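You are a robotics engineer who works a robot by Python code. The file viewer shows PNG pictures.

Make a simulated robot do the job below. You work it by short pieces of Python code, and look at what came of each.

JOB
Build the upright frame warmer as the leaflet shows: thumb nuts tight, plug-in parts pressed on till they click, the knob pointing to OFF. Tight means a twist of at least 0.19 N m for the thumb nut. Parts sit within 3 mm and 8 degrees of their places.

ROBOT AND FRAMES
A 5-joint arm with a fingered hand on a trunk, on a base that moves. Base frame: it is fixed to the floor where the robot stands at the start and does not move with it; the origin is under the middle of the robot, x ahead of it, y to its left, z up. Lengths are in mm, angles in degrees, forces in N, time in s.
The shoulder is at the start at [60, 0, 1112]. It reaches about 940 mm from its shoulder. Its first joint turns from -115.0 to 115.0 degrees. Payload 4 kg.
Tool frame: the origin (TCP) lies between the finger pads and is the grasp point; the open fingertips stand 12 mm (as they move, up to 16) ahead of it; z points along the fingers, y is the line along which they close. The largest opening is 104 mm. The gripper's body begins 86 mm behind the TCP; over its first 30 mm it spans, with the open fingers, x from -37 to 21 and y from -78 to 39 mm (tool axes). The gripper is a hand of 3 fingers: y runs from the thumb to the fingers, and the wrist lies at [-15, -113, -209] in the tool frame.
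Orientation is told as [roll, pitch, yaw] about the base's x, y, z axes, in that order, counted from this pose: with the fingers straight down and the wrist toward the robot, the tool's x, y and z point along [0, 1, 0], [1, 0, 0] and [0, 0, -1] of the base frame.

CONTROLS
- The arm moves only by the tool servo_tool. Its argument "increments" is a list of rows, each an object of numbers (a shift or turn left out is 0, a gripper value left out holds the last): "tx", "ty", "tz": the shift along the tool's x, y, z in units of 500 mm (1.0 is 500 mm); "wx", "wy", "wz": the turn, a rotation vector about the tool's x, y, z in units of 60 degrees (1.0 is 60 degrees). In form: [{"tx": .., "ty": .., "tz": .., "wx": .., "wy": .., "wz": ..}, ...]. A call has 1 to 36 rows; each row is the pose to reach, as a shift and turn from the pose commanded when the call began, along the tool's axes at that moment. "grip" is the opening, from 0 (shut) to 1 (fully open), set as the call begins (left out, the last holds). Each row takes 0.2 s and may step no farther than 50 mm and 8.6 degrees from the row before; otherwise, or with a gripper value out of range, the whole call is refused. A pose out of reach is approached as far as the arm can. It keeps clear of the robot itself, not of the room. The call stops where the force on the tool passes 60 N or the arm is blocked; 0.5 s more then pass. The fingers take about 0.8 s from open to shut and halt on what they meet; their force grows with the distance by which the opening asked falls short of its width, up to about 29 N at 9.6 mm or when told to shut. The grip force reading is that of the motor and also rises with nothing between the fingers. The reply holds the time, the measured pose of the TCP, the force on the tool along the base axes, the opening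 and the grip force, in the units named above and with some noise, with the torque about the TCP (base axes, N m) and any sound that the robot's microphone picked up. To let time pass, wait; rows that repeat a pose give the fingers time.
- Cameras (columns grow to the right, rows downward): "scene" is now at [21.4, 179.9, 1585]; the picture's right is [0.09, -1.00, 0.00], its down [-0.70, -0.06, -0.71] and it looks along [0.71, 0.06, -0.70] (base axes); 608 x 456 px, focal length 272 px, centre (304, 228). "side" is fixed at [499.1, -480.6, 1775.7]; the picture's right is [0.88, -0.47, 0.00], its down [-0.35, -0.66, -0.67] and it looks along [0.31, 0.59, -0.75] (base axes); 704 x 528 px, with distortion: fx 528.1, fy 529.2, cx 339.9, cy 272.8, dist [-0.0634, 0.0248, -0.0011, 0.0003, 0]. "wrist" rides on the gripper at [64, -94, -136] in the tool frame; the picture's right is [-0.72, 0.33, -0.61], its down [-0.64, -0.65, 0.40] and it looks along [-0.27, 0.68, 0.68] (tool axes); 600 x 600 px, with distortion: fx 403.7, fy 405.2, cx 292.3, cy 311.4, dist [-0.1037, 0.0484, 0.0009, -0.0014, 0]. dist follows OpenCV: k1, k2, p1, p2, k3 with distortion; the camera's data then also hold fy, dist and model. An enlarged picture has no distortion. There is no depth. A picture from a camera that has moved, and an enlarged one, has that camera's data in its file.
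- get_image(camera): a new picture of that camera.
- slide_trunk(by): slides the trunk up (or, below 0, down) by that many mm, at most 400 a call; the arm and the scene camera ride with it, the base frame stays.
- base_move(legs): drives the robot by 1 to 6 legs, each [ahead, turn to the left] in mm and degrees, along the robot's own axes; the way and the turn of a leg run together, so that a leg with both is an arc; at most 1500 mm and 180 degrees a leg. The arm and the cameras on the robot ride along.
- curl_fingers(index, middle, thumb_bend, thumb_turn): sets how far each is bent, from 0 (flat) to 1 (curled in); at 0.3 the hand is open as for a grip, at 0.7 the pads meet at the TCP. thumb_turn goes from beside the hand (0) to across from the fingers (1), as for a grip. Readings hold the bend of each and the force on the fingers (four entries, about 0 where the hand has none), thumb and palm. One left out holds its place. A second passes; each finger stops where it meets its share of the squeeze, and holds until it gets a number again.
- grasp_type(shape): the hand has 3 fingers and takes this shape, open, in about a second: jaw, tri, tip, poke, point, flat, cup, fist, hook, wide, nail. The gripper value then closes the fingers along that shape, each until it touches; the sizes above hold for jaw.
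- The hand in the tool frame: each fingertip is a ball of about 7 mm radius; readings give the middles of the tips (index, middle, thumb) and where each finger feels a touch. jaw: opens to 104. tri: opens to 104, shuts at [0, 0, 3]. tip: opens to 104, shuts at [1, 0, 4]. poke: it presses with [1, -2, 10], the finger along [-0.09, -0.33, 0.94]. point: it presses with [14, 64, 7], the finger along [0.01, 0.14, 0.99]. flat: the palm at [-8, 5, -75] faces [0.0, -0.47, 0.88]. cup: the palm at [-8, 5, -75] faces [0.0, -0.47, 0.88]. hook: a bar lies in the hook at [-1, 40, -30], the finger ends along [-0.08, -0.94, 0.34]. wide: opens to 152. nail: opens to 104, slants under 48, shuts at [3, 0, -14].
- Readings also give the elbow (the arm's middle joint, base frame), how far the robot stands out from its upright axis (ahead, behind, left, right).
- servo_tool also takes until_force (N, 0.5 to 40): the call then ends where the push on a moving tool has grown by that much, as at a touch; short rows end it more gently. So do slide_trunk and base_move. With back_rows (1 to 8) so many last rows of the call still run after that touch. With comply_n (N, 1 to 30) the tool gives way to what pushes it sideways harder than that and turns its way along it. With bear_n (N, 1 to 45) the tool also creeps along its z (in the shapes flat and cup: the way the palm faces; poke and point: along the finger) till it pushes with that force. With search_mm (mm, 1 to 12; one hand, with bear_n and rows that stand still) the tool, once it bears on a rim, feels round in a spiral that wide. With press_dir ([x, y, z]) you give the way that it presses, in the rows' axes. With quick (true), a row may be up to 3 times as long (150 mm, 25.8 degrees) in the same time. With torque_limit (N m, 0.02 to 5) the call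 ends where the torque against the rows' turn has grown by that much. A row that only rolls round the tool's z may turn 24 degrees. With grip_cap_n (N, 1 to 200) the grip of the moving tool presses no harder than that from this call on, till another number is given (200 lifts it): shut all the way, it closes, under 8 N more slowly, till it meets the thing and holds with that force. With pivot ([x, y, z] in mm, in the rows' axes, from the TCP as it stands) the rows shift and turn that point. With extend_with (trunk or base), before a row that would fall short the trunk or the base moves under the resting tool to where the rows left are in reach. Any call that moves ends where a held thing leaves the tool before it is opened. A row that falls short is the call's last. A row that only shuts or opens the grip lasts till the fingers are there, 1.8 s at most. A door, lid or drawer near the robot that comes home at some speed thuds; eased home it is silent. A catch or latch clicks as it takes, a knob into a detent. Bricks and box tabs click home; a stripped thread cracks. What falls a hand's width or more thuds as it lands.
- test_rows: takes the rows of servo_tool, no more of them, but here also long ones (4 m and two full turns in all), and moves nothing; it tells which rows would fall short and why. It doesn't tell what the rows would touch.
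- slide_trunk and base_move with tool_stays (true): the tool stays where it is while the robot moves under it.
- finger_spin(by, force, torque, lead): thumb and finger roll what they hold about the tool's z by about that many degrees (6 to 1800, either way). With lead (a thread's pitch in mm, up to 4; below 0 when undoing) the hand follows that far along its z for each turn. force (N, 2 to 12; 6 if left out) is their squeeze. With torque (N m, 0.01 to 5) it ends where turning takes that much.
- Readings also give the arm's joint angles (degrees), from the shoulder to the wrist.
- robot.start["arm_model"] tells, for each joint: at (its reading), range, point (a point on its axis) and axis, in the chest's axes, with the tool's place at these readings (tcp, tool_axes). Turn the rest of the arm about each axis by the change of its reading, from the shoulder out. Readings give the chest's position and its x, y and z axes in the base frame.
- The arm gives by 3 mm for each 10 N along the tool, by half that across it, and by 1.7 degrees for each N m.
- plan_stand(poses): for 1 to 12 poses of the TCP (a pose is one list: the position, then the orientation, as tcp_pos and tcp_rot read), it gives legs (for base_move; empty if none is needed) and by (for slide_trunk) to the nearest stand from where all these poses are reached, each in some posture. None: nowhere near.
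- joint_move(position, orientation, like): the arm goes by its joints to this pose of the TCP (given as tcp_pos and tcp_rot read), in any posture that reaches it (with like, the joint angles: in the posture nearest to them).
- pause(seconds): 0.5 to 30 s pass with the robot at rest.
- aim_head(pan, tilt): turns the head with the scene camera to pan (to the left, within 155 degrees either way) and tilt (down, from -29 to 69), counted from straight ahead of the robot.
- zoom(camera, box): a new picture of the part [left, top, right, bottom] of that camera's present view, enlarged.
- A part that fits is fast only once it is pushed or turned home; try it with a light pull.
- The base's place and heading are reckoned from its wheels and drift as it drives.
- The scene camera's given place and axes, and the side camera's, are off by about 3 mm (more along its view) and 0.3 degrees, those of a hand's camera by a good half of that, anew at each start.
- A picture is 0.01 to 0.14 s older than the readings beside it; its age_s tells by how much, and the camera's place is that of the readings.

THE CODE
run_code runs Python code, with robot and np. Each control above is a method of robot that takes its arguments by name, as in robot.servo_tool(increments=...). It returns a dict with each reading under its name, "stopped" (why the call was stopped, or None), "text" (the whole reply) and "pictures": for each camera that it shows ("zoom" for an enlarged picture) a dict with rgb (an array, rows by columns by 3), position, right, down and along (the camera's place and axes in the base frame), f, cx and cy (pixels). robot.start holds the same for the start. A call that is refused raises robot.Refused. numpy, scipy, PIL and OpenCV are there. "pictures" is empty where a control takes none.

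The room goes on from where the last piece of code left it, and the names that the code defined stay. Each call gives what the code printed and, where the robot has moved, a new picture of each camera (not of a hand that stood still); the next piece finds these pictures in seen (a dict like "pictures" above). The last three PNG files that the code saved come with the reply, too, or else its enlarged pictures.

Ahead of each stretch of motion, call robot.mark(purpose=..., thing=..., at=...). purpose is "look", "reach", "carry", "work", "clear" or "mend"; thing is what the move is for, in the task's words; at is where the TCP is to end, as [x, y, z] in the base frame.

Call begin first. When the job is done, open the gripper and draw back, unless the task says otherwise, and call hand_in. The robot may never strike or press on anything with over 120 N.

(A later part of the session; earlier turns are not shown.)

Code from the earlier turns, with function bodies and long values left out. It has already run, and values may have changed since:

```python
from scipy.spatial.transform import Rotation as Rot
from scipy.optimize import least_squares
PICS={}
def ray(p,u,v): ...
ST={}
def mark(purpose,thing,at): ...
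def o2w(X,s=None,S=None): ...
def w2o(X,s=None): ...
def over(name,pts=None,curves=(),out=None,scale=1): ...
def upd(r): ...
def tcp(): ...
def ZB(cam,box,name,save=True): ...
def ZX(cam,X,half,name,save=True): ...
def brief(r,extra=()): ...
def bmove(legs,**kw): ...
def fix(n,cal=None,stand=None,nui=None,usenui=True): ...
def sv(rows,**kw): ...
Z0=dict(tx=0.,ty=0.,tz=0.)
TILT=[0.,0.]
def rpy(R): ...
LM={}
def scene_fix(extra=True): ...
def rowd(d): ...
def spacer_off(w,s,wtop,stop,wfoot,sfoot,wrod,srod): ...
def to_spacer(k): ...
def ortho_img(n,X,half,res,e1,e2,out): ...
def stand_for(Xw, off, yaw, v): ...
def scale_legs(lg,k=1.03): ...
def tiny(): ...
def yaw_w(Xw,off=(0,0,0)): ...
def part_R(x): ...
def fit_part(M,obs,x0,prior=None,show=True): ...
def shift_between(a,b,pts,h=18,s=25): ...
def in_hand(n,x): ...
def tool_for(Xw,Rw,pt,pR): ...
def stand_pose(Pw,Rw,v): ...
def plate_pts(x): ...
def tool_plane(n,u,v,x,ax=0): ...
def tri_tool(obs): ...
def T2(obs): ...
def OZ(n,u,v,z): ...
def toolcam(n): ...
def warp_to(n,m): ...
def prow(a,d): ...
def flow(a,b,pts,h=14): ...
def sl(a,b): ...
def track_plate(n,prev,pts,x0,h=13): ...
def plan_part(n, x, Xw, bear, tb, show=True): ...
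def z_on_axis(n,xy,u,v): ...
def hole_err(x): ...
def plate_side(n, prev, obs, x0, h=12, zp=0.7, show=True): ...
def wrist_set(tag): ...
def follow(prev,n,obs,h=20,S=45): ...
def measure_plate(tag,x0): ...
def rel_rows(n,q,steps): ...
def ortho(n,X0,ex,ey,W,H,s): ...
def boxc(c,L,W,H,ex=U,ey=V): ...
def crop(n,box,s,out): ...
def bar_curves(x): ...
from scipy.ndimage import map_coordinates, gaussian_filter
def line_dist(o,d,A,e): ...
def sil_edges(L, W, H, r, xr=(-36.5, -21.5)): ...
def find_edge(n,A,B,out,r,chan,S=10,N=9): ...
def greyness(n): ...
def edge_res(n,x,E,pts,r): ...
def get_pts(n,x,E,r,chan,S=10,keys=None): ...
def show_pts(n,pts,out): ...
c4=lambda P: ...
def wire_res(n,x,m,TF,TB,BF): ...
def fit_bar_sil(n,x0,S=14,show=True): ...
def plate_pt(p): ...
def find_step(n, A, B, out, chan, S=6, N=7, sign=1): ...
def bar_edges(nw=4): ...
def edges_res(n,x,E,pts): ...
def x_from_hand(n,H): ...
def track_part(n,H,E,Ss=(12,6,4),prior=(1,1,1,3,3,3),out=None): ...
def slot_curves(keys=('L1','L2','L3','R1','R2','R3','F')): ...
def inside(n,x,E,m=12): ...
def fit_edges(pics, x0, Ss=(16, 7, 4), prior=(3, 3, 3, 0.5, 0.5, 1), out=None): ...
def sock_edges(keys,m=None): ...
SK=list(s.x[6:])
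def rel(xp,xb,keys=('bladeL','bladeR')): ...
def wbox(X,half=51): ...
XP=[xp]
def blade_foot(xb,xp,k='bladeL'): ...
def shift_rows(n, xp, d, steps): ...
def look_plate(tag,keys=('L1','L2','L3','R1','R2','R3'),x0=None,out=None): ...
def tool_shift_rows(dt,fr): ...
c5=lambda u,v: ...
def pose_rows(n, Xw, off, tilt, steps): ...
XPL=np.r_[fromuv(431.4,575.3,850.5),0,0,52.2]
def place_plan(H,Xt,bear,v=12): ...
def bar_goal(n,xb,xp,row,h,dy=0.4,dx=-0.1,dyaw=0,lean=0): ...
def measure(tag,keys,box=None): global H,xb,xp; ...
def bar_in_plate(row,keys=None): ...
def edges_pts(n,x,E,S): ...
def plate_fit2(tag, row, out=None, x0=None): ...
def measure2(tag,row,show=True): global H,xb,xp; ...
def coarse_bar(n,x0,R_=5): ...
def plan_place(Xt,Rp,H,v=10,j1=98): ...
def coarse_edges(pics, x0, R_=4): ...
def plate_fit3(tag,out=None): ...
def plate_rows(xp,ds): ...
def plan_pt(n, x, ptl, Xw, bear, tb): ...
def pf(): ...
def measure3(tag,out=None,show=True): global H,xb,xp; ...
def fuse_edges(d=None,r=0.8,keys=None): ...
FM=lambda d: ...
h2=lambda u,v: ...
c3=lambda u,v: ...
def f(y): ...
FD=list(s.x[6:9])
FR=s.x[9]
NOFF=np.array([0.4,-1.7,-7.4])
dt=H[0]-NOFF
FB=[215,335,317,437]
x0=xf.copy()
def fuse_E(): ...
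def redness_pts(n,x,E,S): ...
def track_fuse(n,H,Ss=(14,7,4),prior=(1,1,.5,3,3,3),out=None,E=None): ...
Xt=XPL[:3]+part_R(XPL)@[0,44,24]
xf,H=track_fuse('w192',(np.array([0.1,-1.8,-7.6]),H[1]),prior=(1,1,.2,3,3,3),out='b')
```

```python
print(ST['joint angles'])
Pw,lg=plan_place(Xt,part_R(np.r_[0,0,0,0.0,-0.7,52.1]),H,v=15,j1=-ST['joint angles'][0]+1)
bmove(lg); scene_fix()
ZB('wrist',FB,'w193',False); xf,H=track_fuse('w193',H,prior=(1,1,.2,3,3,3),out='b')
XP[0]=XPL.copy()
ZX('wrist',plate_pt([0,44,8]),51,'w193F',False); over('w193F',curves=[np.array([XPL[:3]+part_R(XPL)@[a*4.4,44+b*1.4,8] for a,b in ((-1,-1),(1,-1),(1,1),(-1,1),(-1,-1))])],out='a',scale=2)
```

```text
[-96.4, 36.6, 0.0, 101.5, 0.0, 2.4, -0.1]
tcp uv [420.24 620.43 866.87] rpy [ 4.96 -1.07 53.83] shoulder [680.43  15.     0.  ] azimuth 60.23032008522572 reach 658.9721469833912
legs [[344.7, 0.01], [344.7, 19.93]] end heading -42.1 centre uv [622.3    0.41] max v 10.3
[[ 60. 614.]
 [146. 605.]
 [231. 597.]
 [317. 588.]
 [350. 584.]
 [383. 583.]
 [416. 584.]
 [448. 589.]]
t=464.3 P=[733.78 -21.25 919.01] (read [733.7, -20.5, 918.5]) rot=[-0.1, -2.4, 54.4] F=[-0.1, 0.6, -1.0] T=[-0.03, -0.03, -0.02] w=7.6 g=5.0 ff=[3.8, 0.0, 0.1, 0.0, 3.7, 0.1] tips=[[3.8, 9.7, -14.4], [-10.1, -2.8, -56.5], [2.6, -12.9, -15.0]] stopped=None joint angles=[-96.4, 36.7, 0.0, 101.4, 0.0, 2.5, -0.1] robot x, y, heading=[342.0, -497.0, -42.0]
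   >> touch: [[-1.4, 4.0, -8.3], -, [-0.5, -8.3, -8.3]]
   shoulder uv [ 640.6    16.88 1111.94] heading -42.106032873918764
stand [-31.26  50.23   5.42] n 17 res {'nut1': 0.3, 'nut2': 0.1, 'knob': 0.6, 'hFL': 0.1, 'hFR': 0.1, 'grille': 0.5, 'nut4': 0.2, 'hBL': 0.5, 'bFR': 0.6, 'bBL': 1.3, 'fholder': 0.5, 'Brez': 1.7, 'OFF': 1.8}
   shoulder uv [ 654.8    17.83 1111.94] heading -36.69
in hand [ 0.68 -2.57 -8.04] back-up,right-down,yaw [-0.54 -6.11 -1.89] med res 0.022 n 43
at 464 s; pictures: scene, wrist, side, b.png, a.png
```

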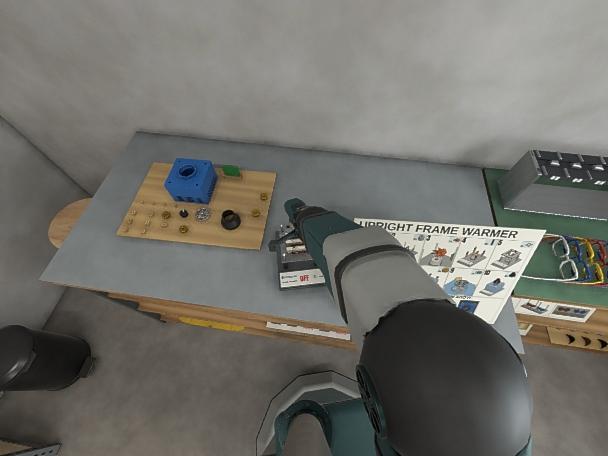

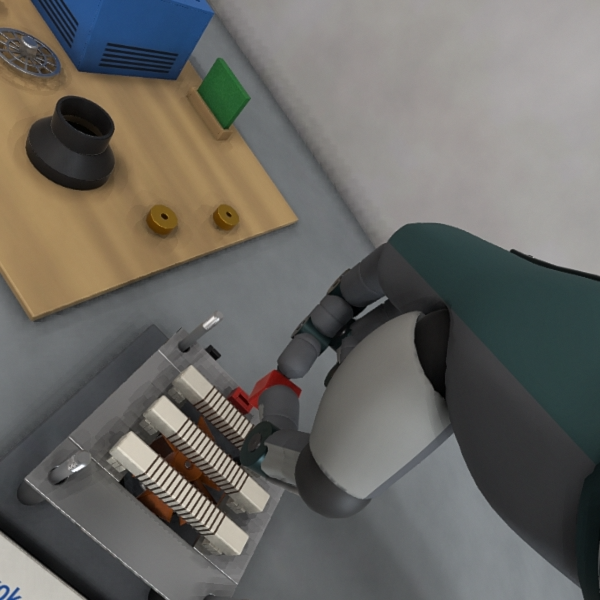

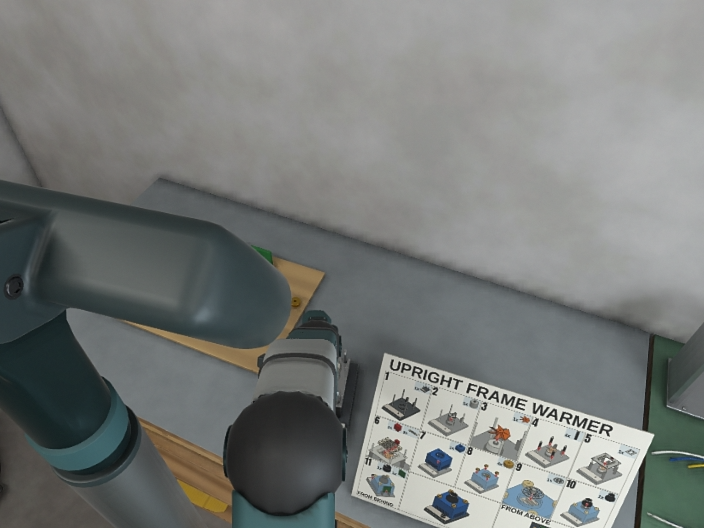

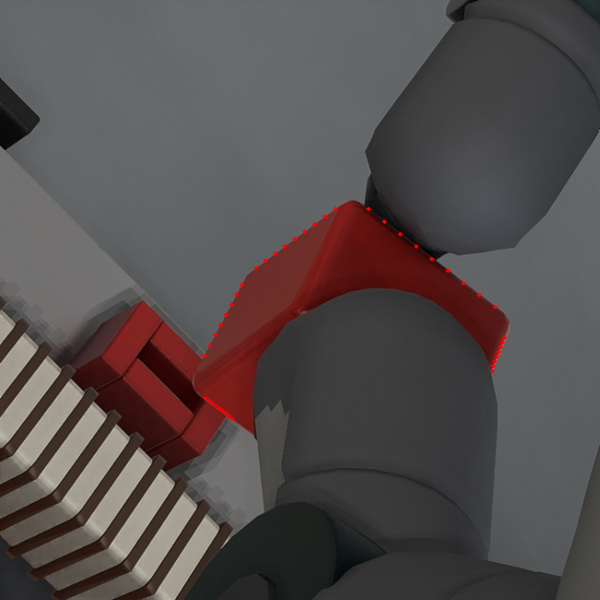

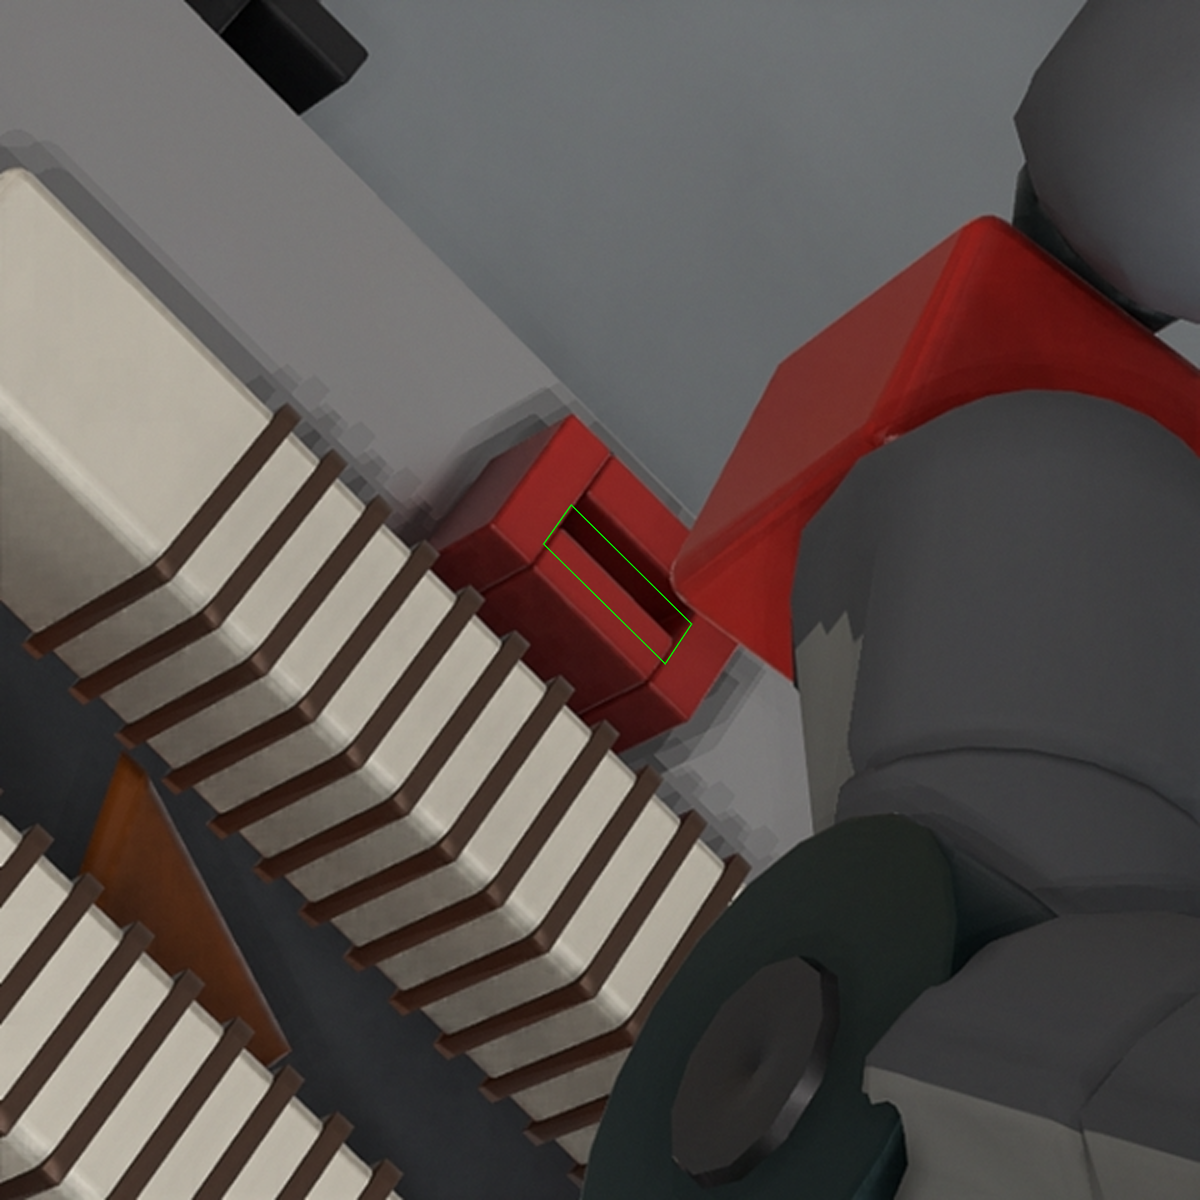

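```python
x190=x_from_hand('w190',(np.array([-0.17,-2.01,-7.47]),np.diag([-1,1,-1.])@Rot.from_rotvec(np.radians([-2.29,0.06,-0.5])).as_matrix()))
Pr=redness_pts('w190',x190,fuse_E(),5)
def f(y):
    E=fuse_edges(y[6:9],FR); return np.r_[edges_res('w190',y[:6],E,Pr)/.05,(y[2]-y[8]-(x190[2]-16.2))/.05,y[3:5]/.1]
s=least_squares(f,np.r_[x190,FD],loss='cauchy'); print(s.x[3:],np.median(abs(s.fun))*.05,in_hand('w190',s.x[:6])[0]); FD=list(s.x[6:9])
H0=(np.array([0.1,-1.9,-7.5]),H[1])
for n in ('w191','w192','w193'):
    E=fuse_E()
    if n=='w193': a=E['bl']; E['bl']=([a[0][0],-2.5,a[0][2]],a[1],a[2],a[3])
    xf,H=track_fuse(n,H0,prior=(1,.5,.4,4,4,4),E=E)
    print('   blade tip in tool',(H[0]+H[1]@[0,0,-23]).round(2))
def plate_fit4(tag,rows=(1,2,3),out=None):
    x0=XP[0]; R=part_R(x0); pics={}
    for row in rows:
        n=f'{tag}nb{row}'; ZB('wrist',wbox(x0[:3]+R@[-24,(2-row)*SK[0],15]),n,False); pics[n]=bar_in_plate(row,['TB','BF','T0','T1','T2','T3','F0','F1','F2','F3'])
    x=fit_edges(pics,coarse_edges(pics,x0,2.6),Ss=(7,5,4),prior=(3,3,3,.3,.3,1),out=out); XP[0]=x; return x
xp=plate_fit4('w193',out='o')
q_=fix('w193F'); Rp=part_R(xp)
for u,v in ((560,527),(673,640),(588,487),(610,455),(535,566),(650,682)):
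    o,d=ray(q_,*h2(u,v)); o=(o-xp[:3])@Rp; d=d@Rp; print((o+d*(7.9-o[2])/d[2]).round(2))
```

```text
[-0.02 -0.   38.81 15.84 11.83 15.89] 0.007773051154877697 [-0.27 -1.9  -7.15]
in hand [-0.06 -1.66 -7.32] back-up,right-down,yaw [-2.34 -1.69 -1.72] med res 0.008 n 43
   blade tip in tool [-0.73 -2.6  15.66]
in hand [ 0.53 -2.41 -7.6 ] back-up,right-down,yaw [-0.87 -6.23 -1.85] med res 0.017 n 43
   blade tip in tool [-1.96 -2.8  15.26]
in hand [ 0.1  -1.77 -6.98] back-up,right-down,yaw [-1.93 -5.52 -2.02] med res 0.009 n 44
   blade tip in tool [-2.1  -2.58 15.9 ]
fit uv [430.75 575.73 851.82] [ 0.49 -0.06 51.82] med res 0.015 n 222
[-4.37 42.37  7.9 ]
[ 3.82 42.36  7.9 ]
[-4.4  45.21  7.9 ]
[-4.45 47.51  7.9 ]
[-4.23 39.74  7.9 ]
[ 4.06 39.67  7.9 ]
at 464 s; pictures: ow193nb1.png, ow193nb2.png, ow193nb3.png
```

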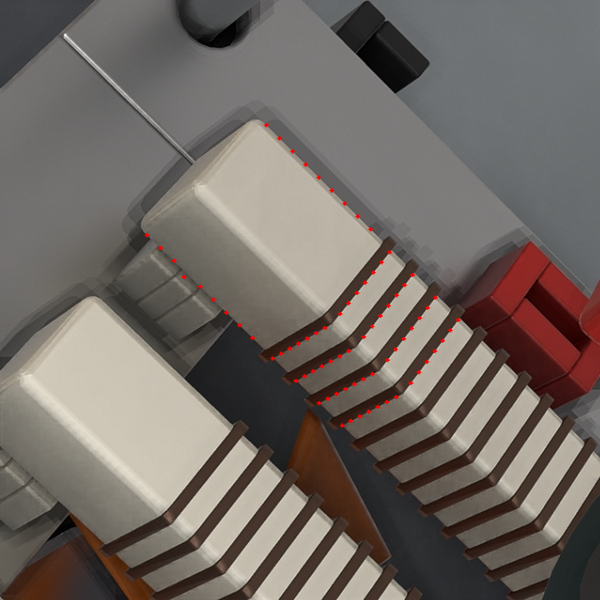

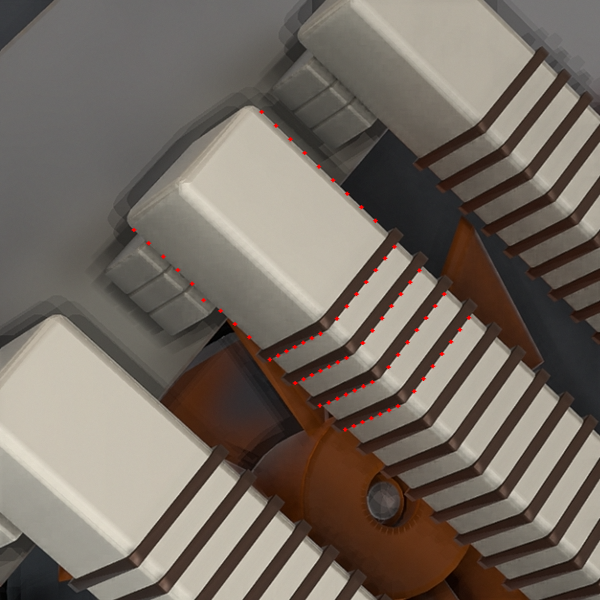

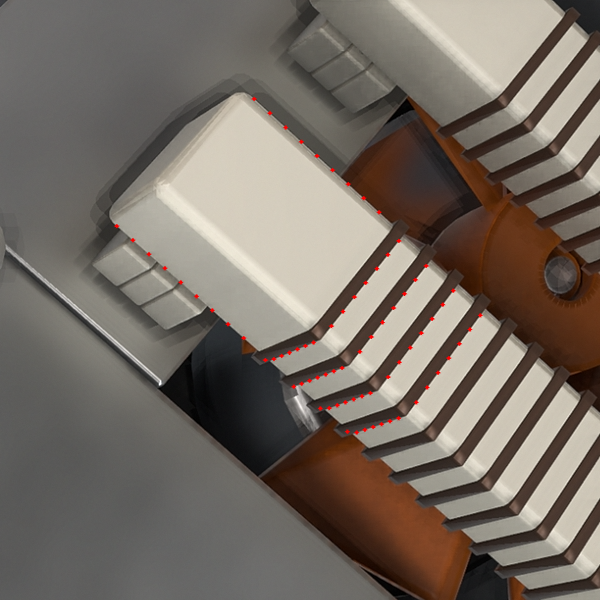

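```python
FT=[0,0,-23.]
HF=(np.array([0.2,-1.95,-7.2]),np.diag([-1,1,-1.])@Rot.from_rotvec(np.radians([-1.7,-5.7,-1.95])).as_matrix())
xf=x_from_hand('w193',HF); print(HF[0]+HF[1]@FT)
Xw=xp[:3]+part_R(xp)@[-0.05,43.85,11.5]
q=plan_pt('w193',xf,FT,Xw,xp[5]-1.6,0.0)
dz=q[2]-PICS['w193']['tcp'][2]
rows=rel_rows('w193',q,[(a,dz*(b-a)) for a,b in ((.25,.05),(.6,.2),(.88,.45),(1,.72),(1,.92),(1,1),(1,1),(1,1))])
print(robot.test_rows(increments=rows)['text'])
sv(rows,until_force=3); TILT[:]=q[3:]
ZB('wrist',FB,'w194',False)
xp=plate_fit4('w194')
xf=x_from_hand('w194',HF)
def relf(xp,xf):
    Rp,Rb=part_R(xp),part_R(xf); w=np.degrees(Rot.from_matrix(Rp.T@Rb).as_rotvec()); t=(xf[:3]+Rb@FT-xp[:3])@Rp
    print('fuse in plate frame: back-up,right-down,yaw',w.round(2),'tip',t.round(2)); return t
relf(xp,xf)
def fuse_over(n,out='a'):
    Rp=part_R(xp); over(n,curves=[xf[:3]+c@part_R(xf).T for c in boxc([0,0,0],*FD,[1,0,0],[0,1,0])+boxc([0,0,-16],8,2,7,[1,0,0],[0,1,0])[1:2]]+[xp[:3]+c@Rp.T for c in boxc([-0.1,43.8,8],14.8,8,8,[1,0,0],[0,1,0])+boxc([-0.1,43.8,8],8.8,2.8,0,[1,0,0],[0,1,0])[:1]],out=out,scale=2)
fuse_over('w194'); crop('w194',(0,0,600,600),2,'b')
```

```text
[-2.07 -2.67 15.68]
tcp [758.9  -5.8 879.6] shift [ 25.2  15.5 -39.4] roll,pitch [ 4.87 -1.77] part right-down -0.81
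every row is in reach
fingertips at the last pose, as now bent (base frame): [[764.0, 2.0, 894.0], [766.0, -19.0, 935.0], [749.0, -15.0, 894.0]]
t=467.2 P=[759.71  -6.41 878.63] (read [759.8, -6.2, 878.1]) rot=[4.9, -1.8, 46.7] F=[0.7, 1.0, 0.1] T=[0.01, 0.02, 0.03] w=7.6 g=5.1 ff=[3.7, 0.0, 0.0, 0.1, 3.6, 0.1] tips=[[3.8, 9.7, -14.4], [-10.1, -2.8, -56.5], [2.6, -12.9, -15.0]] stopped=None
   >> mean force: [0.16, -0.2, -0.03]
   >> touch: [[-0.9, 4.3, -8.3], -, [-1.2, -7.9, -8.3]]
fit uv [430.93 575.59 851.23] [ 0.46 -0.13 51.69] med res 0.02 n 212
fuse in plate frame: back-up,right-down,yaw [-0.51 -0.88 -1.47] tip [ 0.79 44.06 11.19]
at 467 s; pictures: scene, wrist, side, a.png, b.png
```

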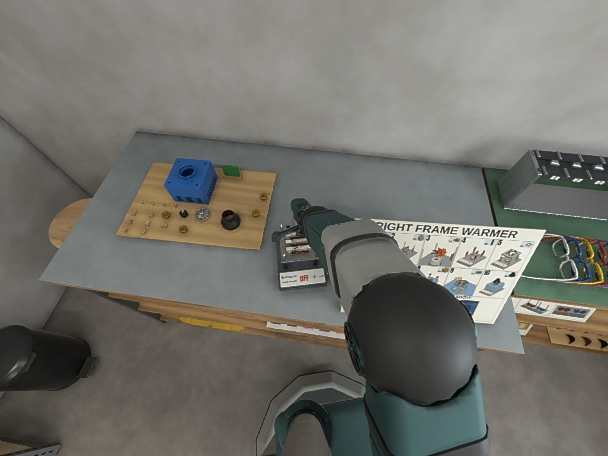

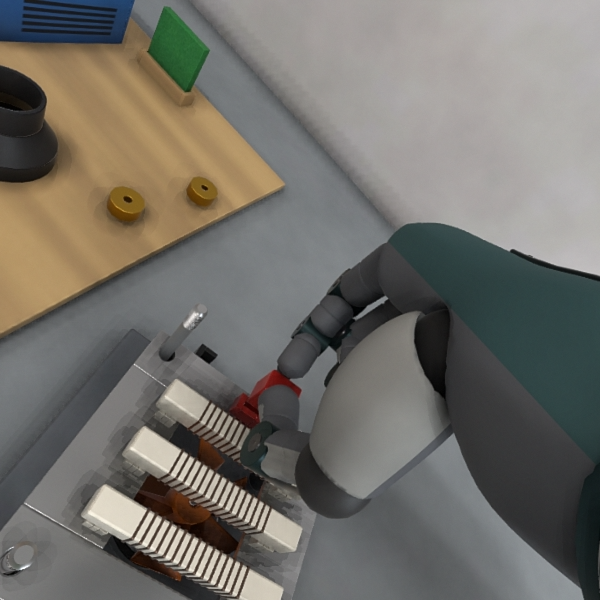

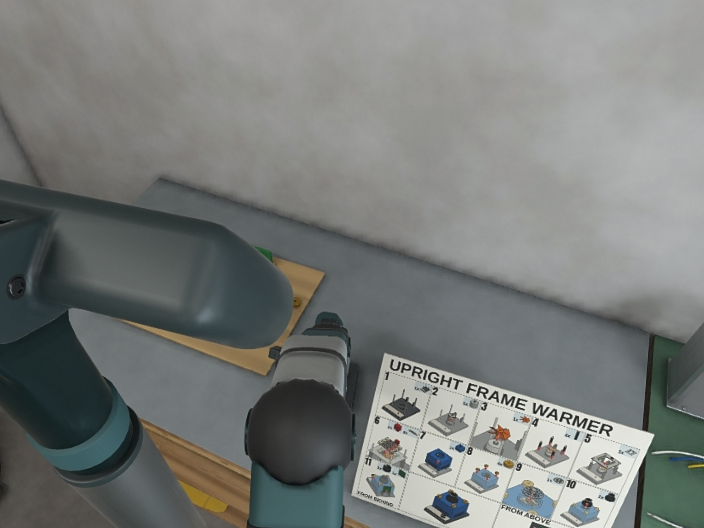

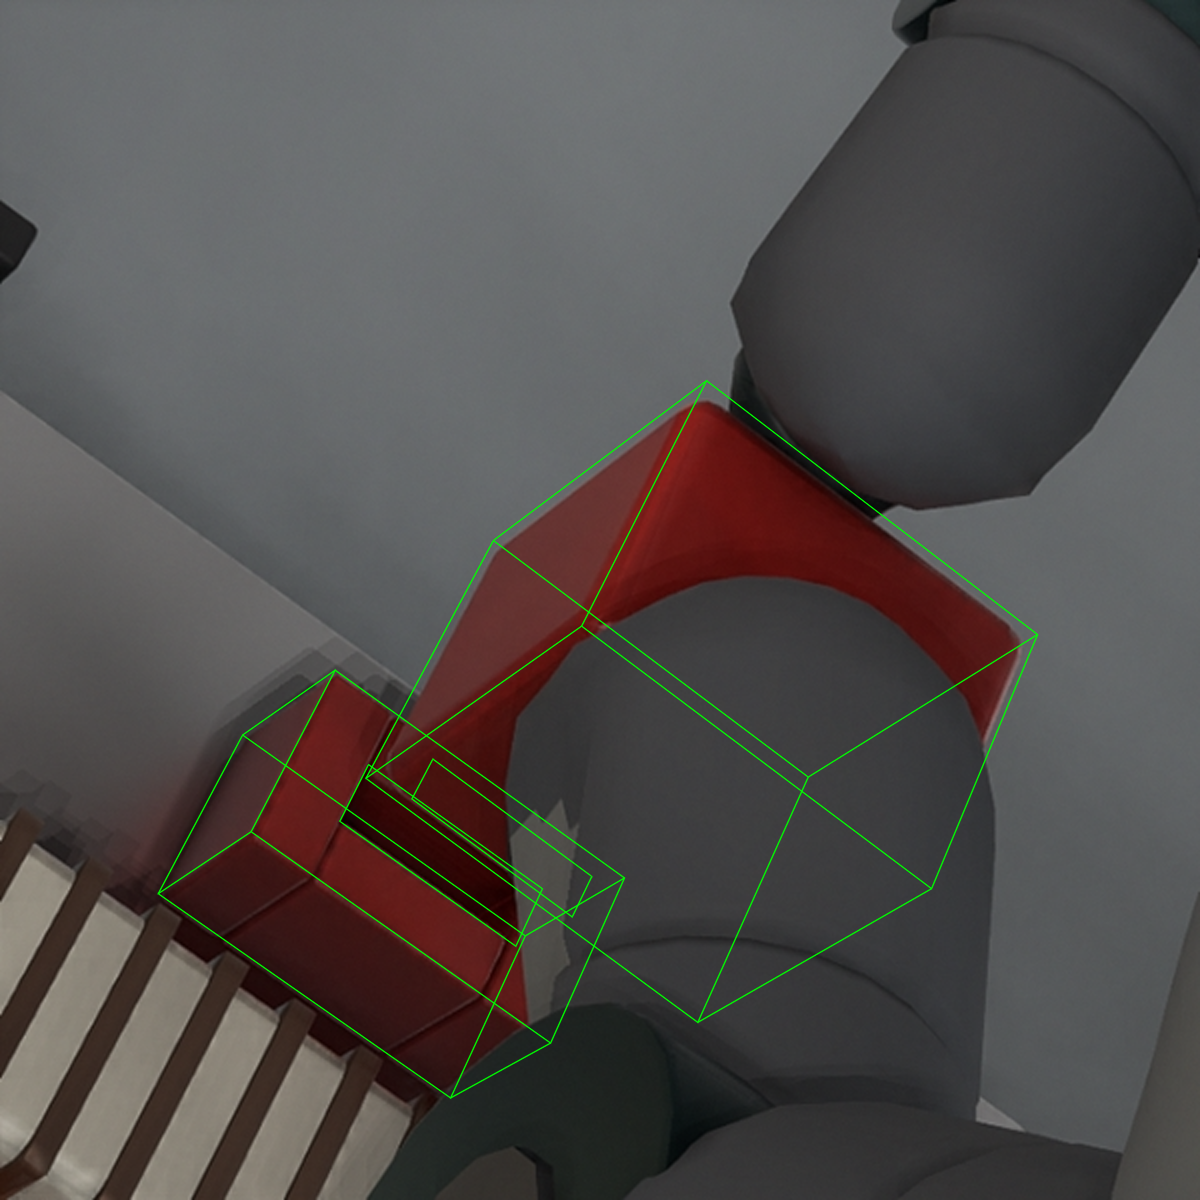

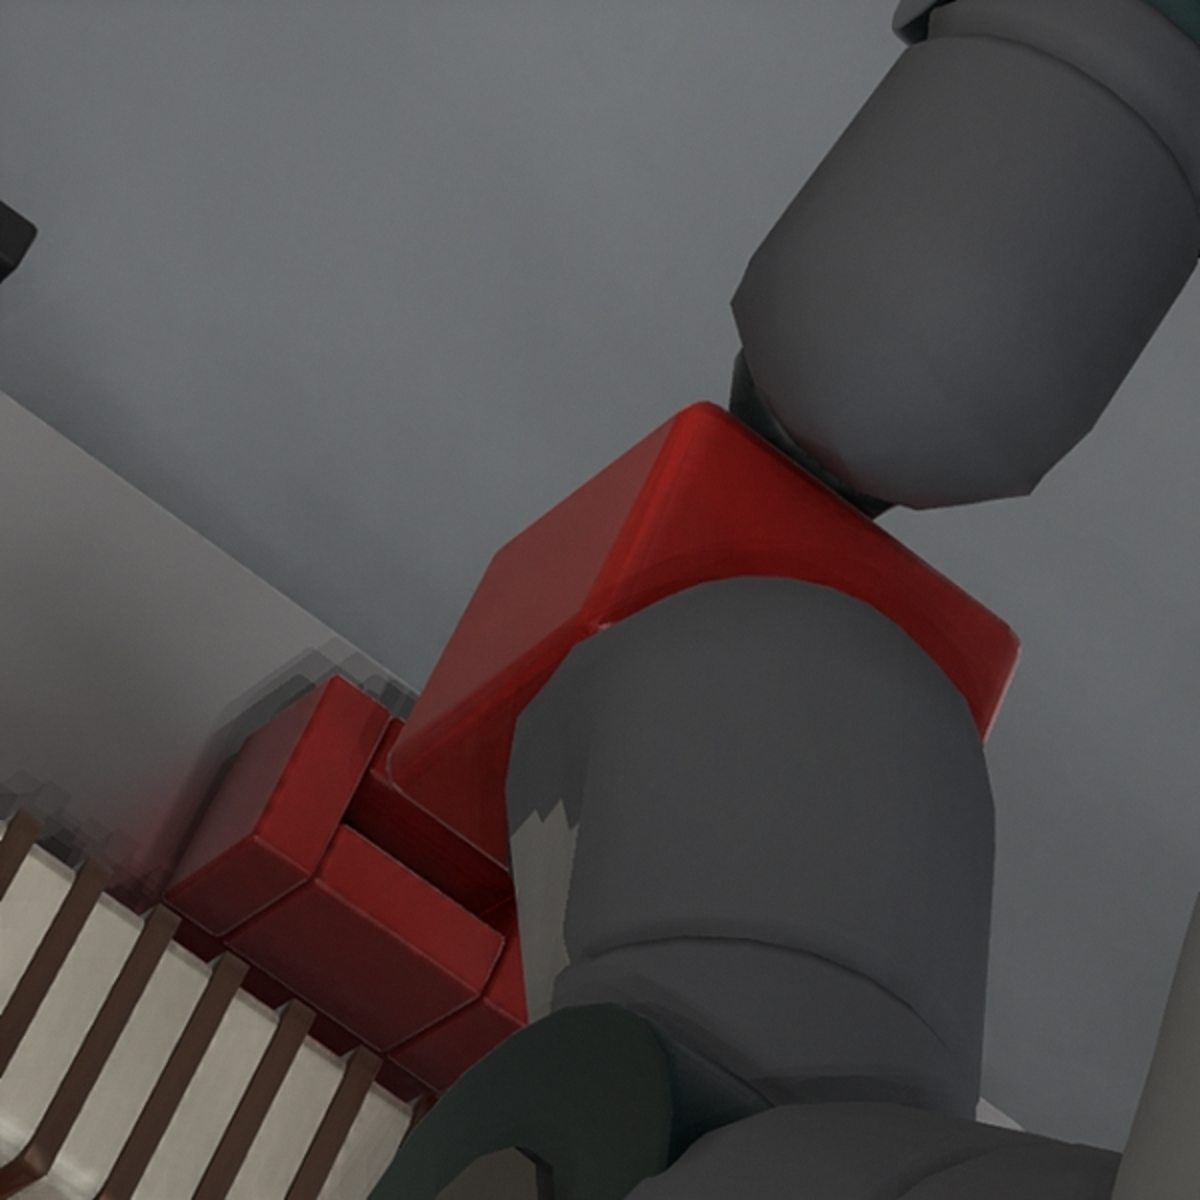

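```python
sv(plate_rows(xp,[(-.6,-.15,-.9),(-1.0,-.27,-1.9),(-1.0,-.27,-1.9),(-1.0,-.27,-1.9)]),until_force=2)
ZB('wrist',FB,'w195',False); xp=plate_fit4('w195'); xf=x_from_hand('w195',HF); t=relf(xp,xf); fuse_over('w195')
```

```text
t=468.1 P=[758.76  -7.04 877.04] (read [759.0, -5.2, 877.5]) rot=[4.9, -1.8, 46.7] F=[-0.2, 0.2, 0.0] T=[0.02, -0.02, -0.01] w=7.6 g=4.9 ff=[4.1, 0.0, 0.1, 0.0, 4.0, 0.1] tips=[[3.8, 9.7, -14.4], [-10.1, -2.8, -56.5], [0.8, -13.1, -15.1]] stopped=None
   >> mean force: [-0.08, -0.13, -0.23]
   >> touch: [[-0.8, 3.2, -7.8], -, [-0.7, -8.6, -8.3]]
fit uv [431.94 575.14 851.31] [ 0.5  -0.09 51.78] med res 0.022 n 213
fuse in plate frame: back-up,right-down,yaw [-0.5  -0.82 -1.44] tip [-0.31 43.63  9.48]
at 468 s; pictures: scene, wrist, side, a.png
```

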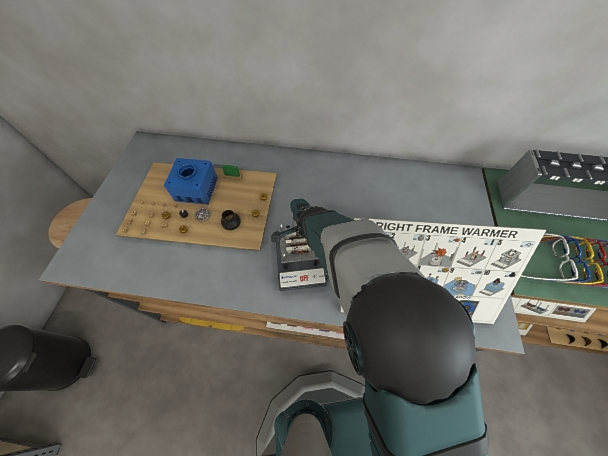

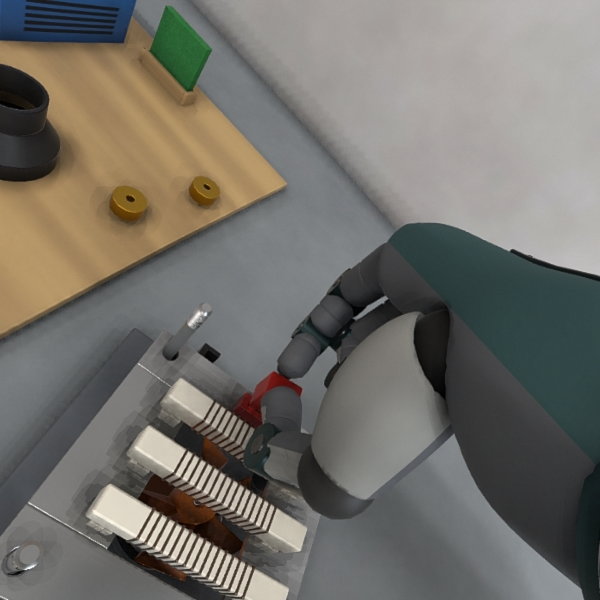

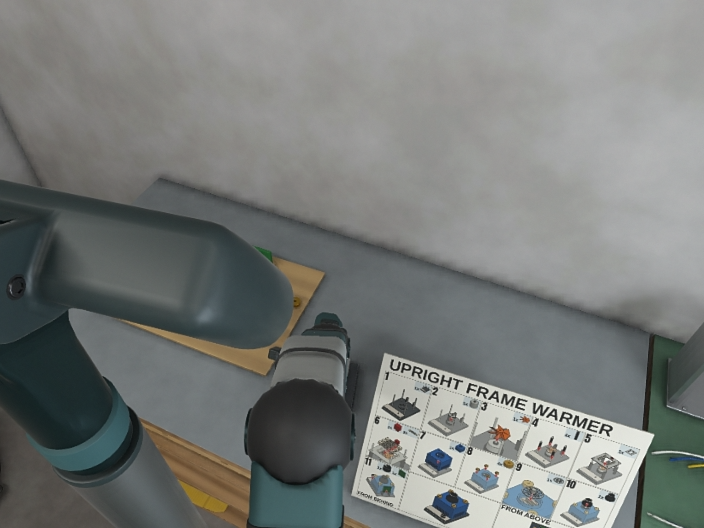

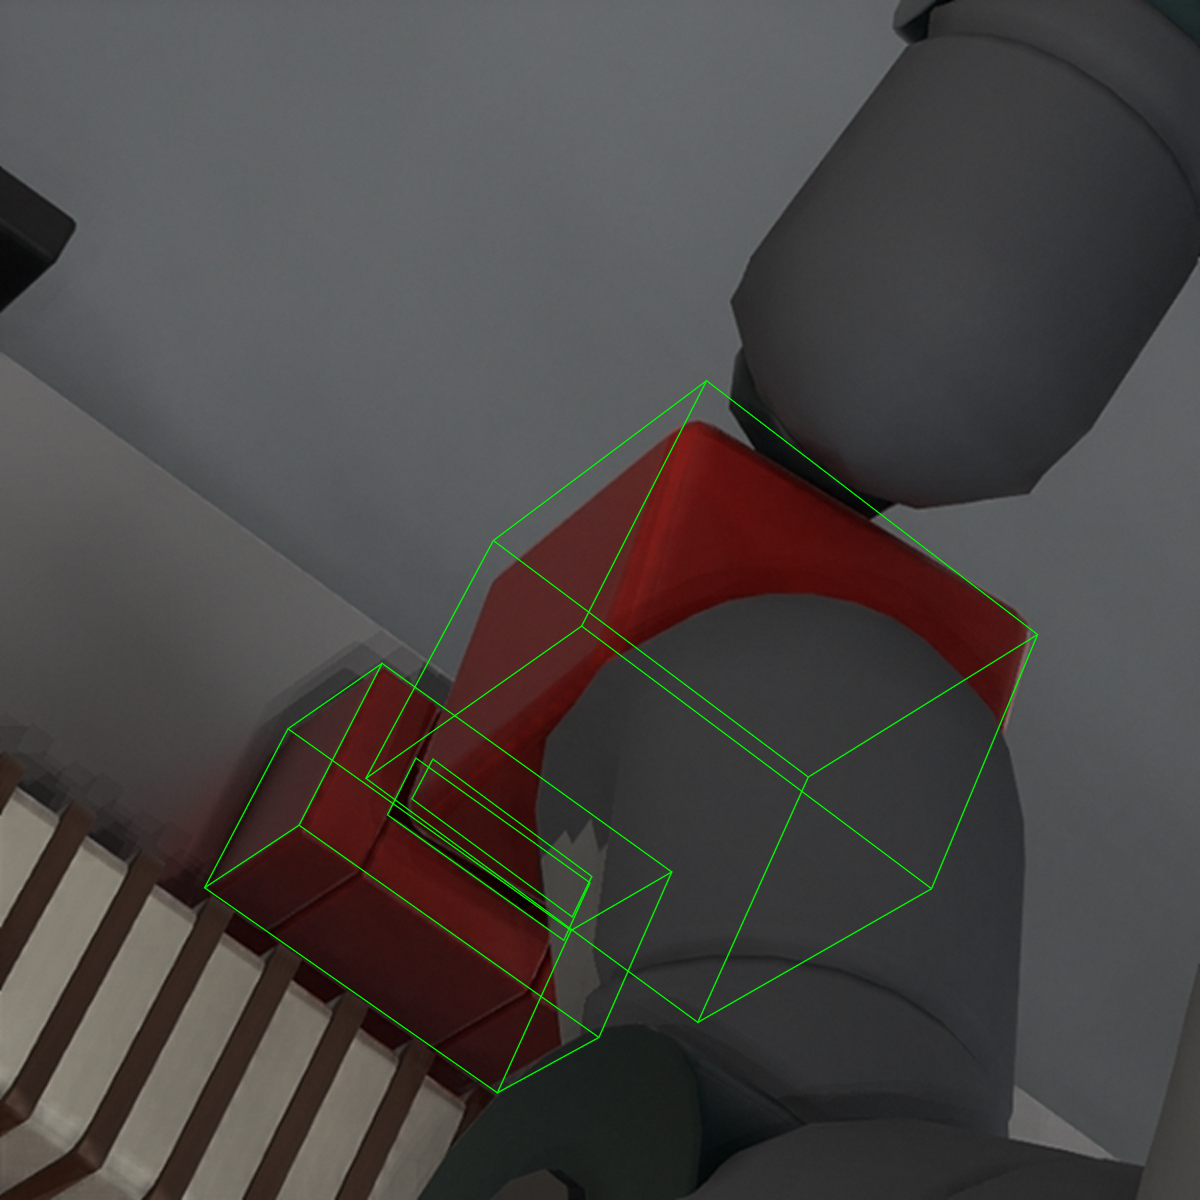

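```python
def fuse_E2():
    E=fuse_E(); a=E['bl']; E['bl']=([a[0][0],-1.0,a[0][2]],a[1],a[2],a[3]); E.pop('bf'); return E
_,H195=track_fuse('w195',HF,Ss=(24,12,6,4),prior=(1,.5,.3,6,6,8),E=fuse_E2(),out='b')
r=upd(robot.pause(seconds=2)); brief(r)
ZB('wrist',FB,'w196',False); xp=plate_fit4('w196'); xf=x_from_hand('w196',HF); fuse_over('w196')
```

```text
in hand [-0.47 -1.79 -7.06] back-up,right-down,yaw [-3.09 -7.29  4.12] med res 0.005 n 35
t=470.1 P=[758.74  -7.04 877.02] (read [759.0, -5.1, 877.5]) rot=[4.9, -1.8, 46.7] F=[0.7, -0.1, -0.7] T=[0.03, 0.01, 0.02] w=7.6 g=5.0 ff=[4.0, 0.0, 0.1, 0.1, 4.0, 0.0] tips=[[3.8, 9.7, -14.4], [-10.1, -2.8, -56.5], [0.8, -13.1, -15.1]] stopped=None
   >> mean force: [-0.04, 0.09, -0.1]
   >> touch: [[-1.3, 4.4, -8.4], -, [-0.8, -8.6, -8.5]]
fit uv [431.97 575.09 851.28] [ 0.51 -0.11 51.79] med res 0.021 n 214
at 470 s; pictures: scene, wrist, side, b.png, a.png
```

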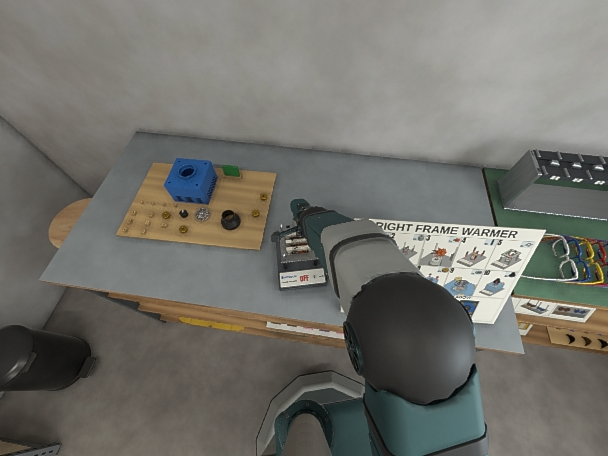

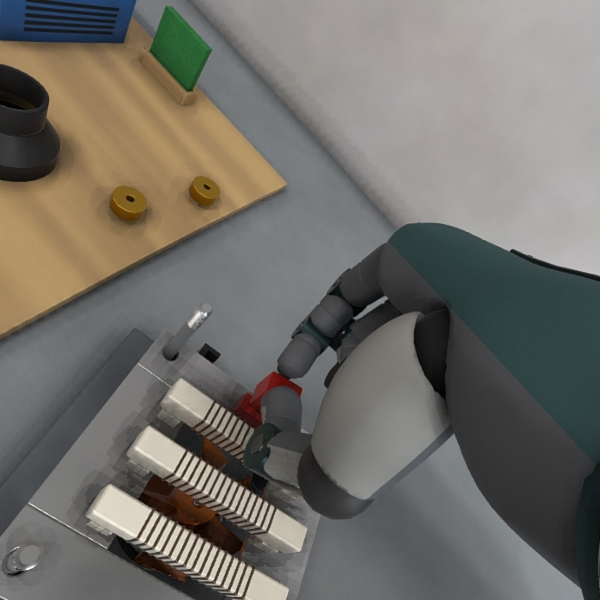

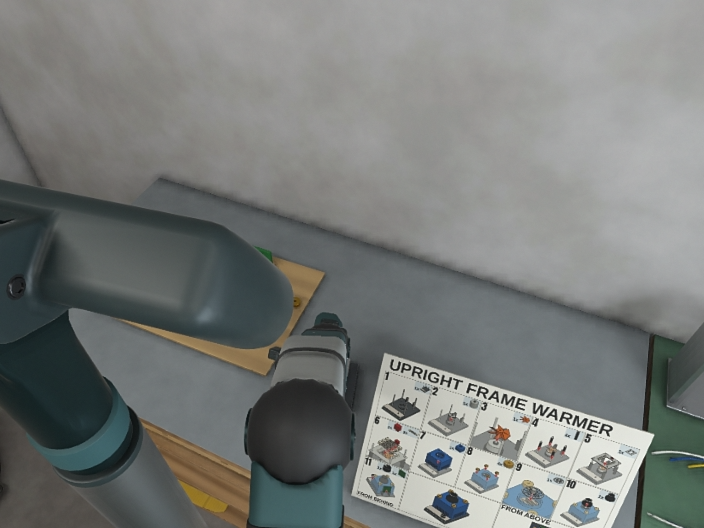

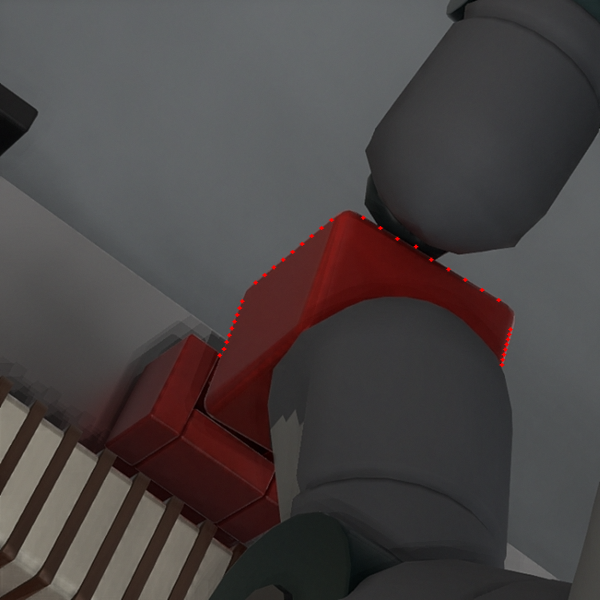

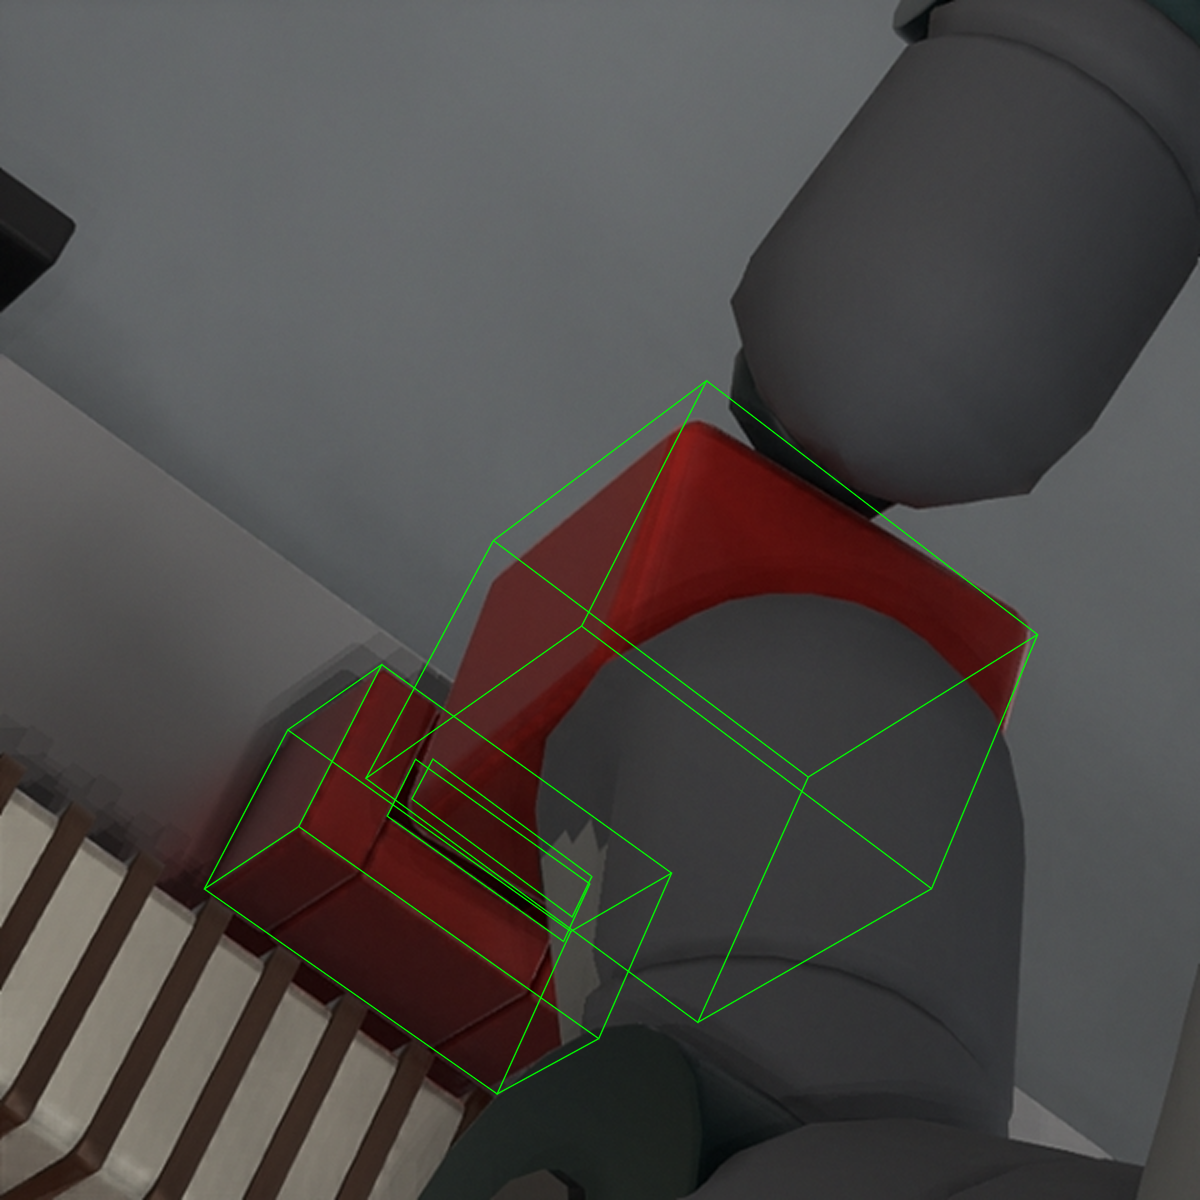

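```python
def track_fuse2(n,H,prior=(1,.5,.3,4,4,4),Ss=(10,6,4),out=None):
    E=fuse_E2(); Eb={'bf':fuse_E()['bf']}; Ea=dict(E,**Eb); x0=x_from_hand(n,H); x=x0.copy(); im=gaussian_filter(PICS[n]['rgb'][...,0].astype(float),0.7)
    for i,S in enumerate(Ss):
        P=redness_pts(n,x,E,S)
        if i>0:
            q=fix(n); R=part_R(x); A,B,o_,r=Eb['bf']; A=x[:3]+R@np.array(A); B=x[:3]+R@np.array(B); nn=np.cross((A+B)/2-q['position'],B-A); nn/=np.linalg.norm(nn); nn*=np.sign(nn@(R@np.array(o_,float)))
            P['bf']=find_step(n,A+nn*r,B+nn*r,nn,im,S,9,sign=-1)
        s=least_squares(lambda y: np.r_[edges_res(n,y,Ea,P)/0.05,(y-x0)/np.array(prior)],x,loss='cauchy'); x=s.x
    H2=in_hand(n,x); w=np.degrees(Rot.from_matrix(np.diag([-1,1,-1.])@H2[1]).as_rotvec())
    print('in hand',H2[0].round(2),'back-up,right-down,yaw',w.round(2),'med res',(np.median(np.abs(s.fun[:-6]))*0.05).round(3),'n',len(s.fun)-6,'tip',(H2[0]+H2[1]@FT).round(2))
    if out: show_pts(n,P,out)
    return x,H2
xf,HF=track_fuse2('w196',(np.array([-0.45,-1.95,-7.2]),H195[1]),out='b'); relf(xp,xf)
Xw=xp[:3]+part_R(xp)@[-0.2,43.72,9.4]
q=plan_pt('w196',xf,FT,Xw,xp[5]+1.6,0.0)
```

```text
in hand [-0.4  -1.88 -7.21] back-up,right-down,yaw [-3.42 -7.35  4.16] med res 0.011 n 44 tip [-3.39 -3.14 15.56]
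fuse in plate frame: back-up,right-down,yaw [-1.96 -2.53  4.7 ] tip [ 1.   43.21  9.48]
tcp [758.6  -6.7 877.1] shift [-0.1  0.4  0.1] roll,pitch [ 7.43 -3.14] part right-down -0.04
at 470 s; pictures: b.png
```

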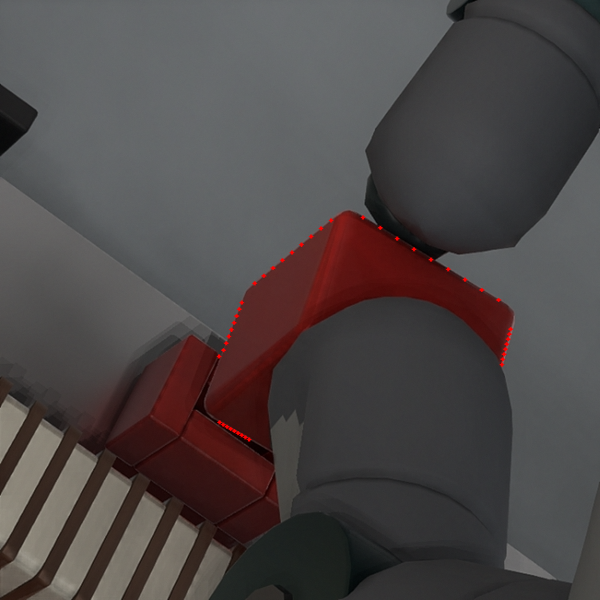

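```python
sv(rel_rows('w196',q,[(.35,.4),(.7,.4),(1,0),(1,0),(1,0)])); TILT[:]=q[3:]
def measureF(tag):
    global xp,xf,HF,t
    ZB('wrist',FB,tag,False); xp=plate_fit4(tag); xf,HF=track_fuse2(tag,HF,out='b',Ss=(16,8,4)); t=relf(xp,xf); fuse_over(tag)
measureF('w197')
```

```text
t=471.4 P=[758.31  -6.33 877.42] (read [757.2, -5.1, 876.0]) rot=[7.6, -3.2, 43.5] F=[-0.5, -0.9, -0.2] T=[-0.01, 0.0, -0.01] w=7.6 g=4.2 ff=[4.0, 0.0, 0.1, 0.1, 4.0, 0.1] tips=[[3.8, 9.7, -14.4], [-10.1, -2.8, -56.5], [1.2, -13.2, -15.3]] stopped=None
   >> mean force: [0.12, 0.07, 0.04]
   >> touch: [[-0.8, 3.3, -8.0], -, [-2.0, -8.3, -8.7]]
fit uv [434.01 575.42 851.02] [ 0.44  0.03 51.76] med res 0.019 n 215
in hand [-0.33 -1.87 -7.19] back-up,right-down,yaw [-3.24 -7.53  3.69] med res 0.009 n 44 tip [-3.38 -3.07 15.58]
fuse in plate frame: back-up,right-down,yaw [-0.25 -0.12  1.08] tip [-2.83 43.95 10.02]
at 471 s; pictures: scene, wrist, side, b.png, a.png
```

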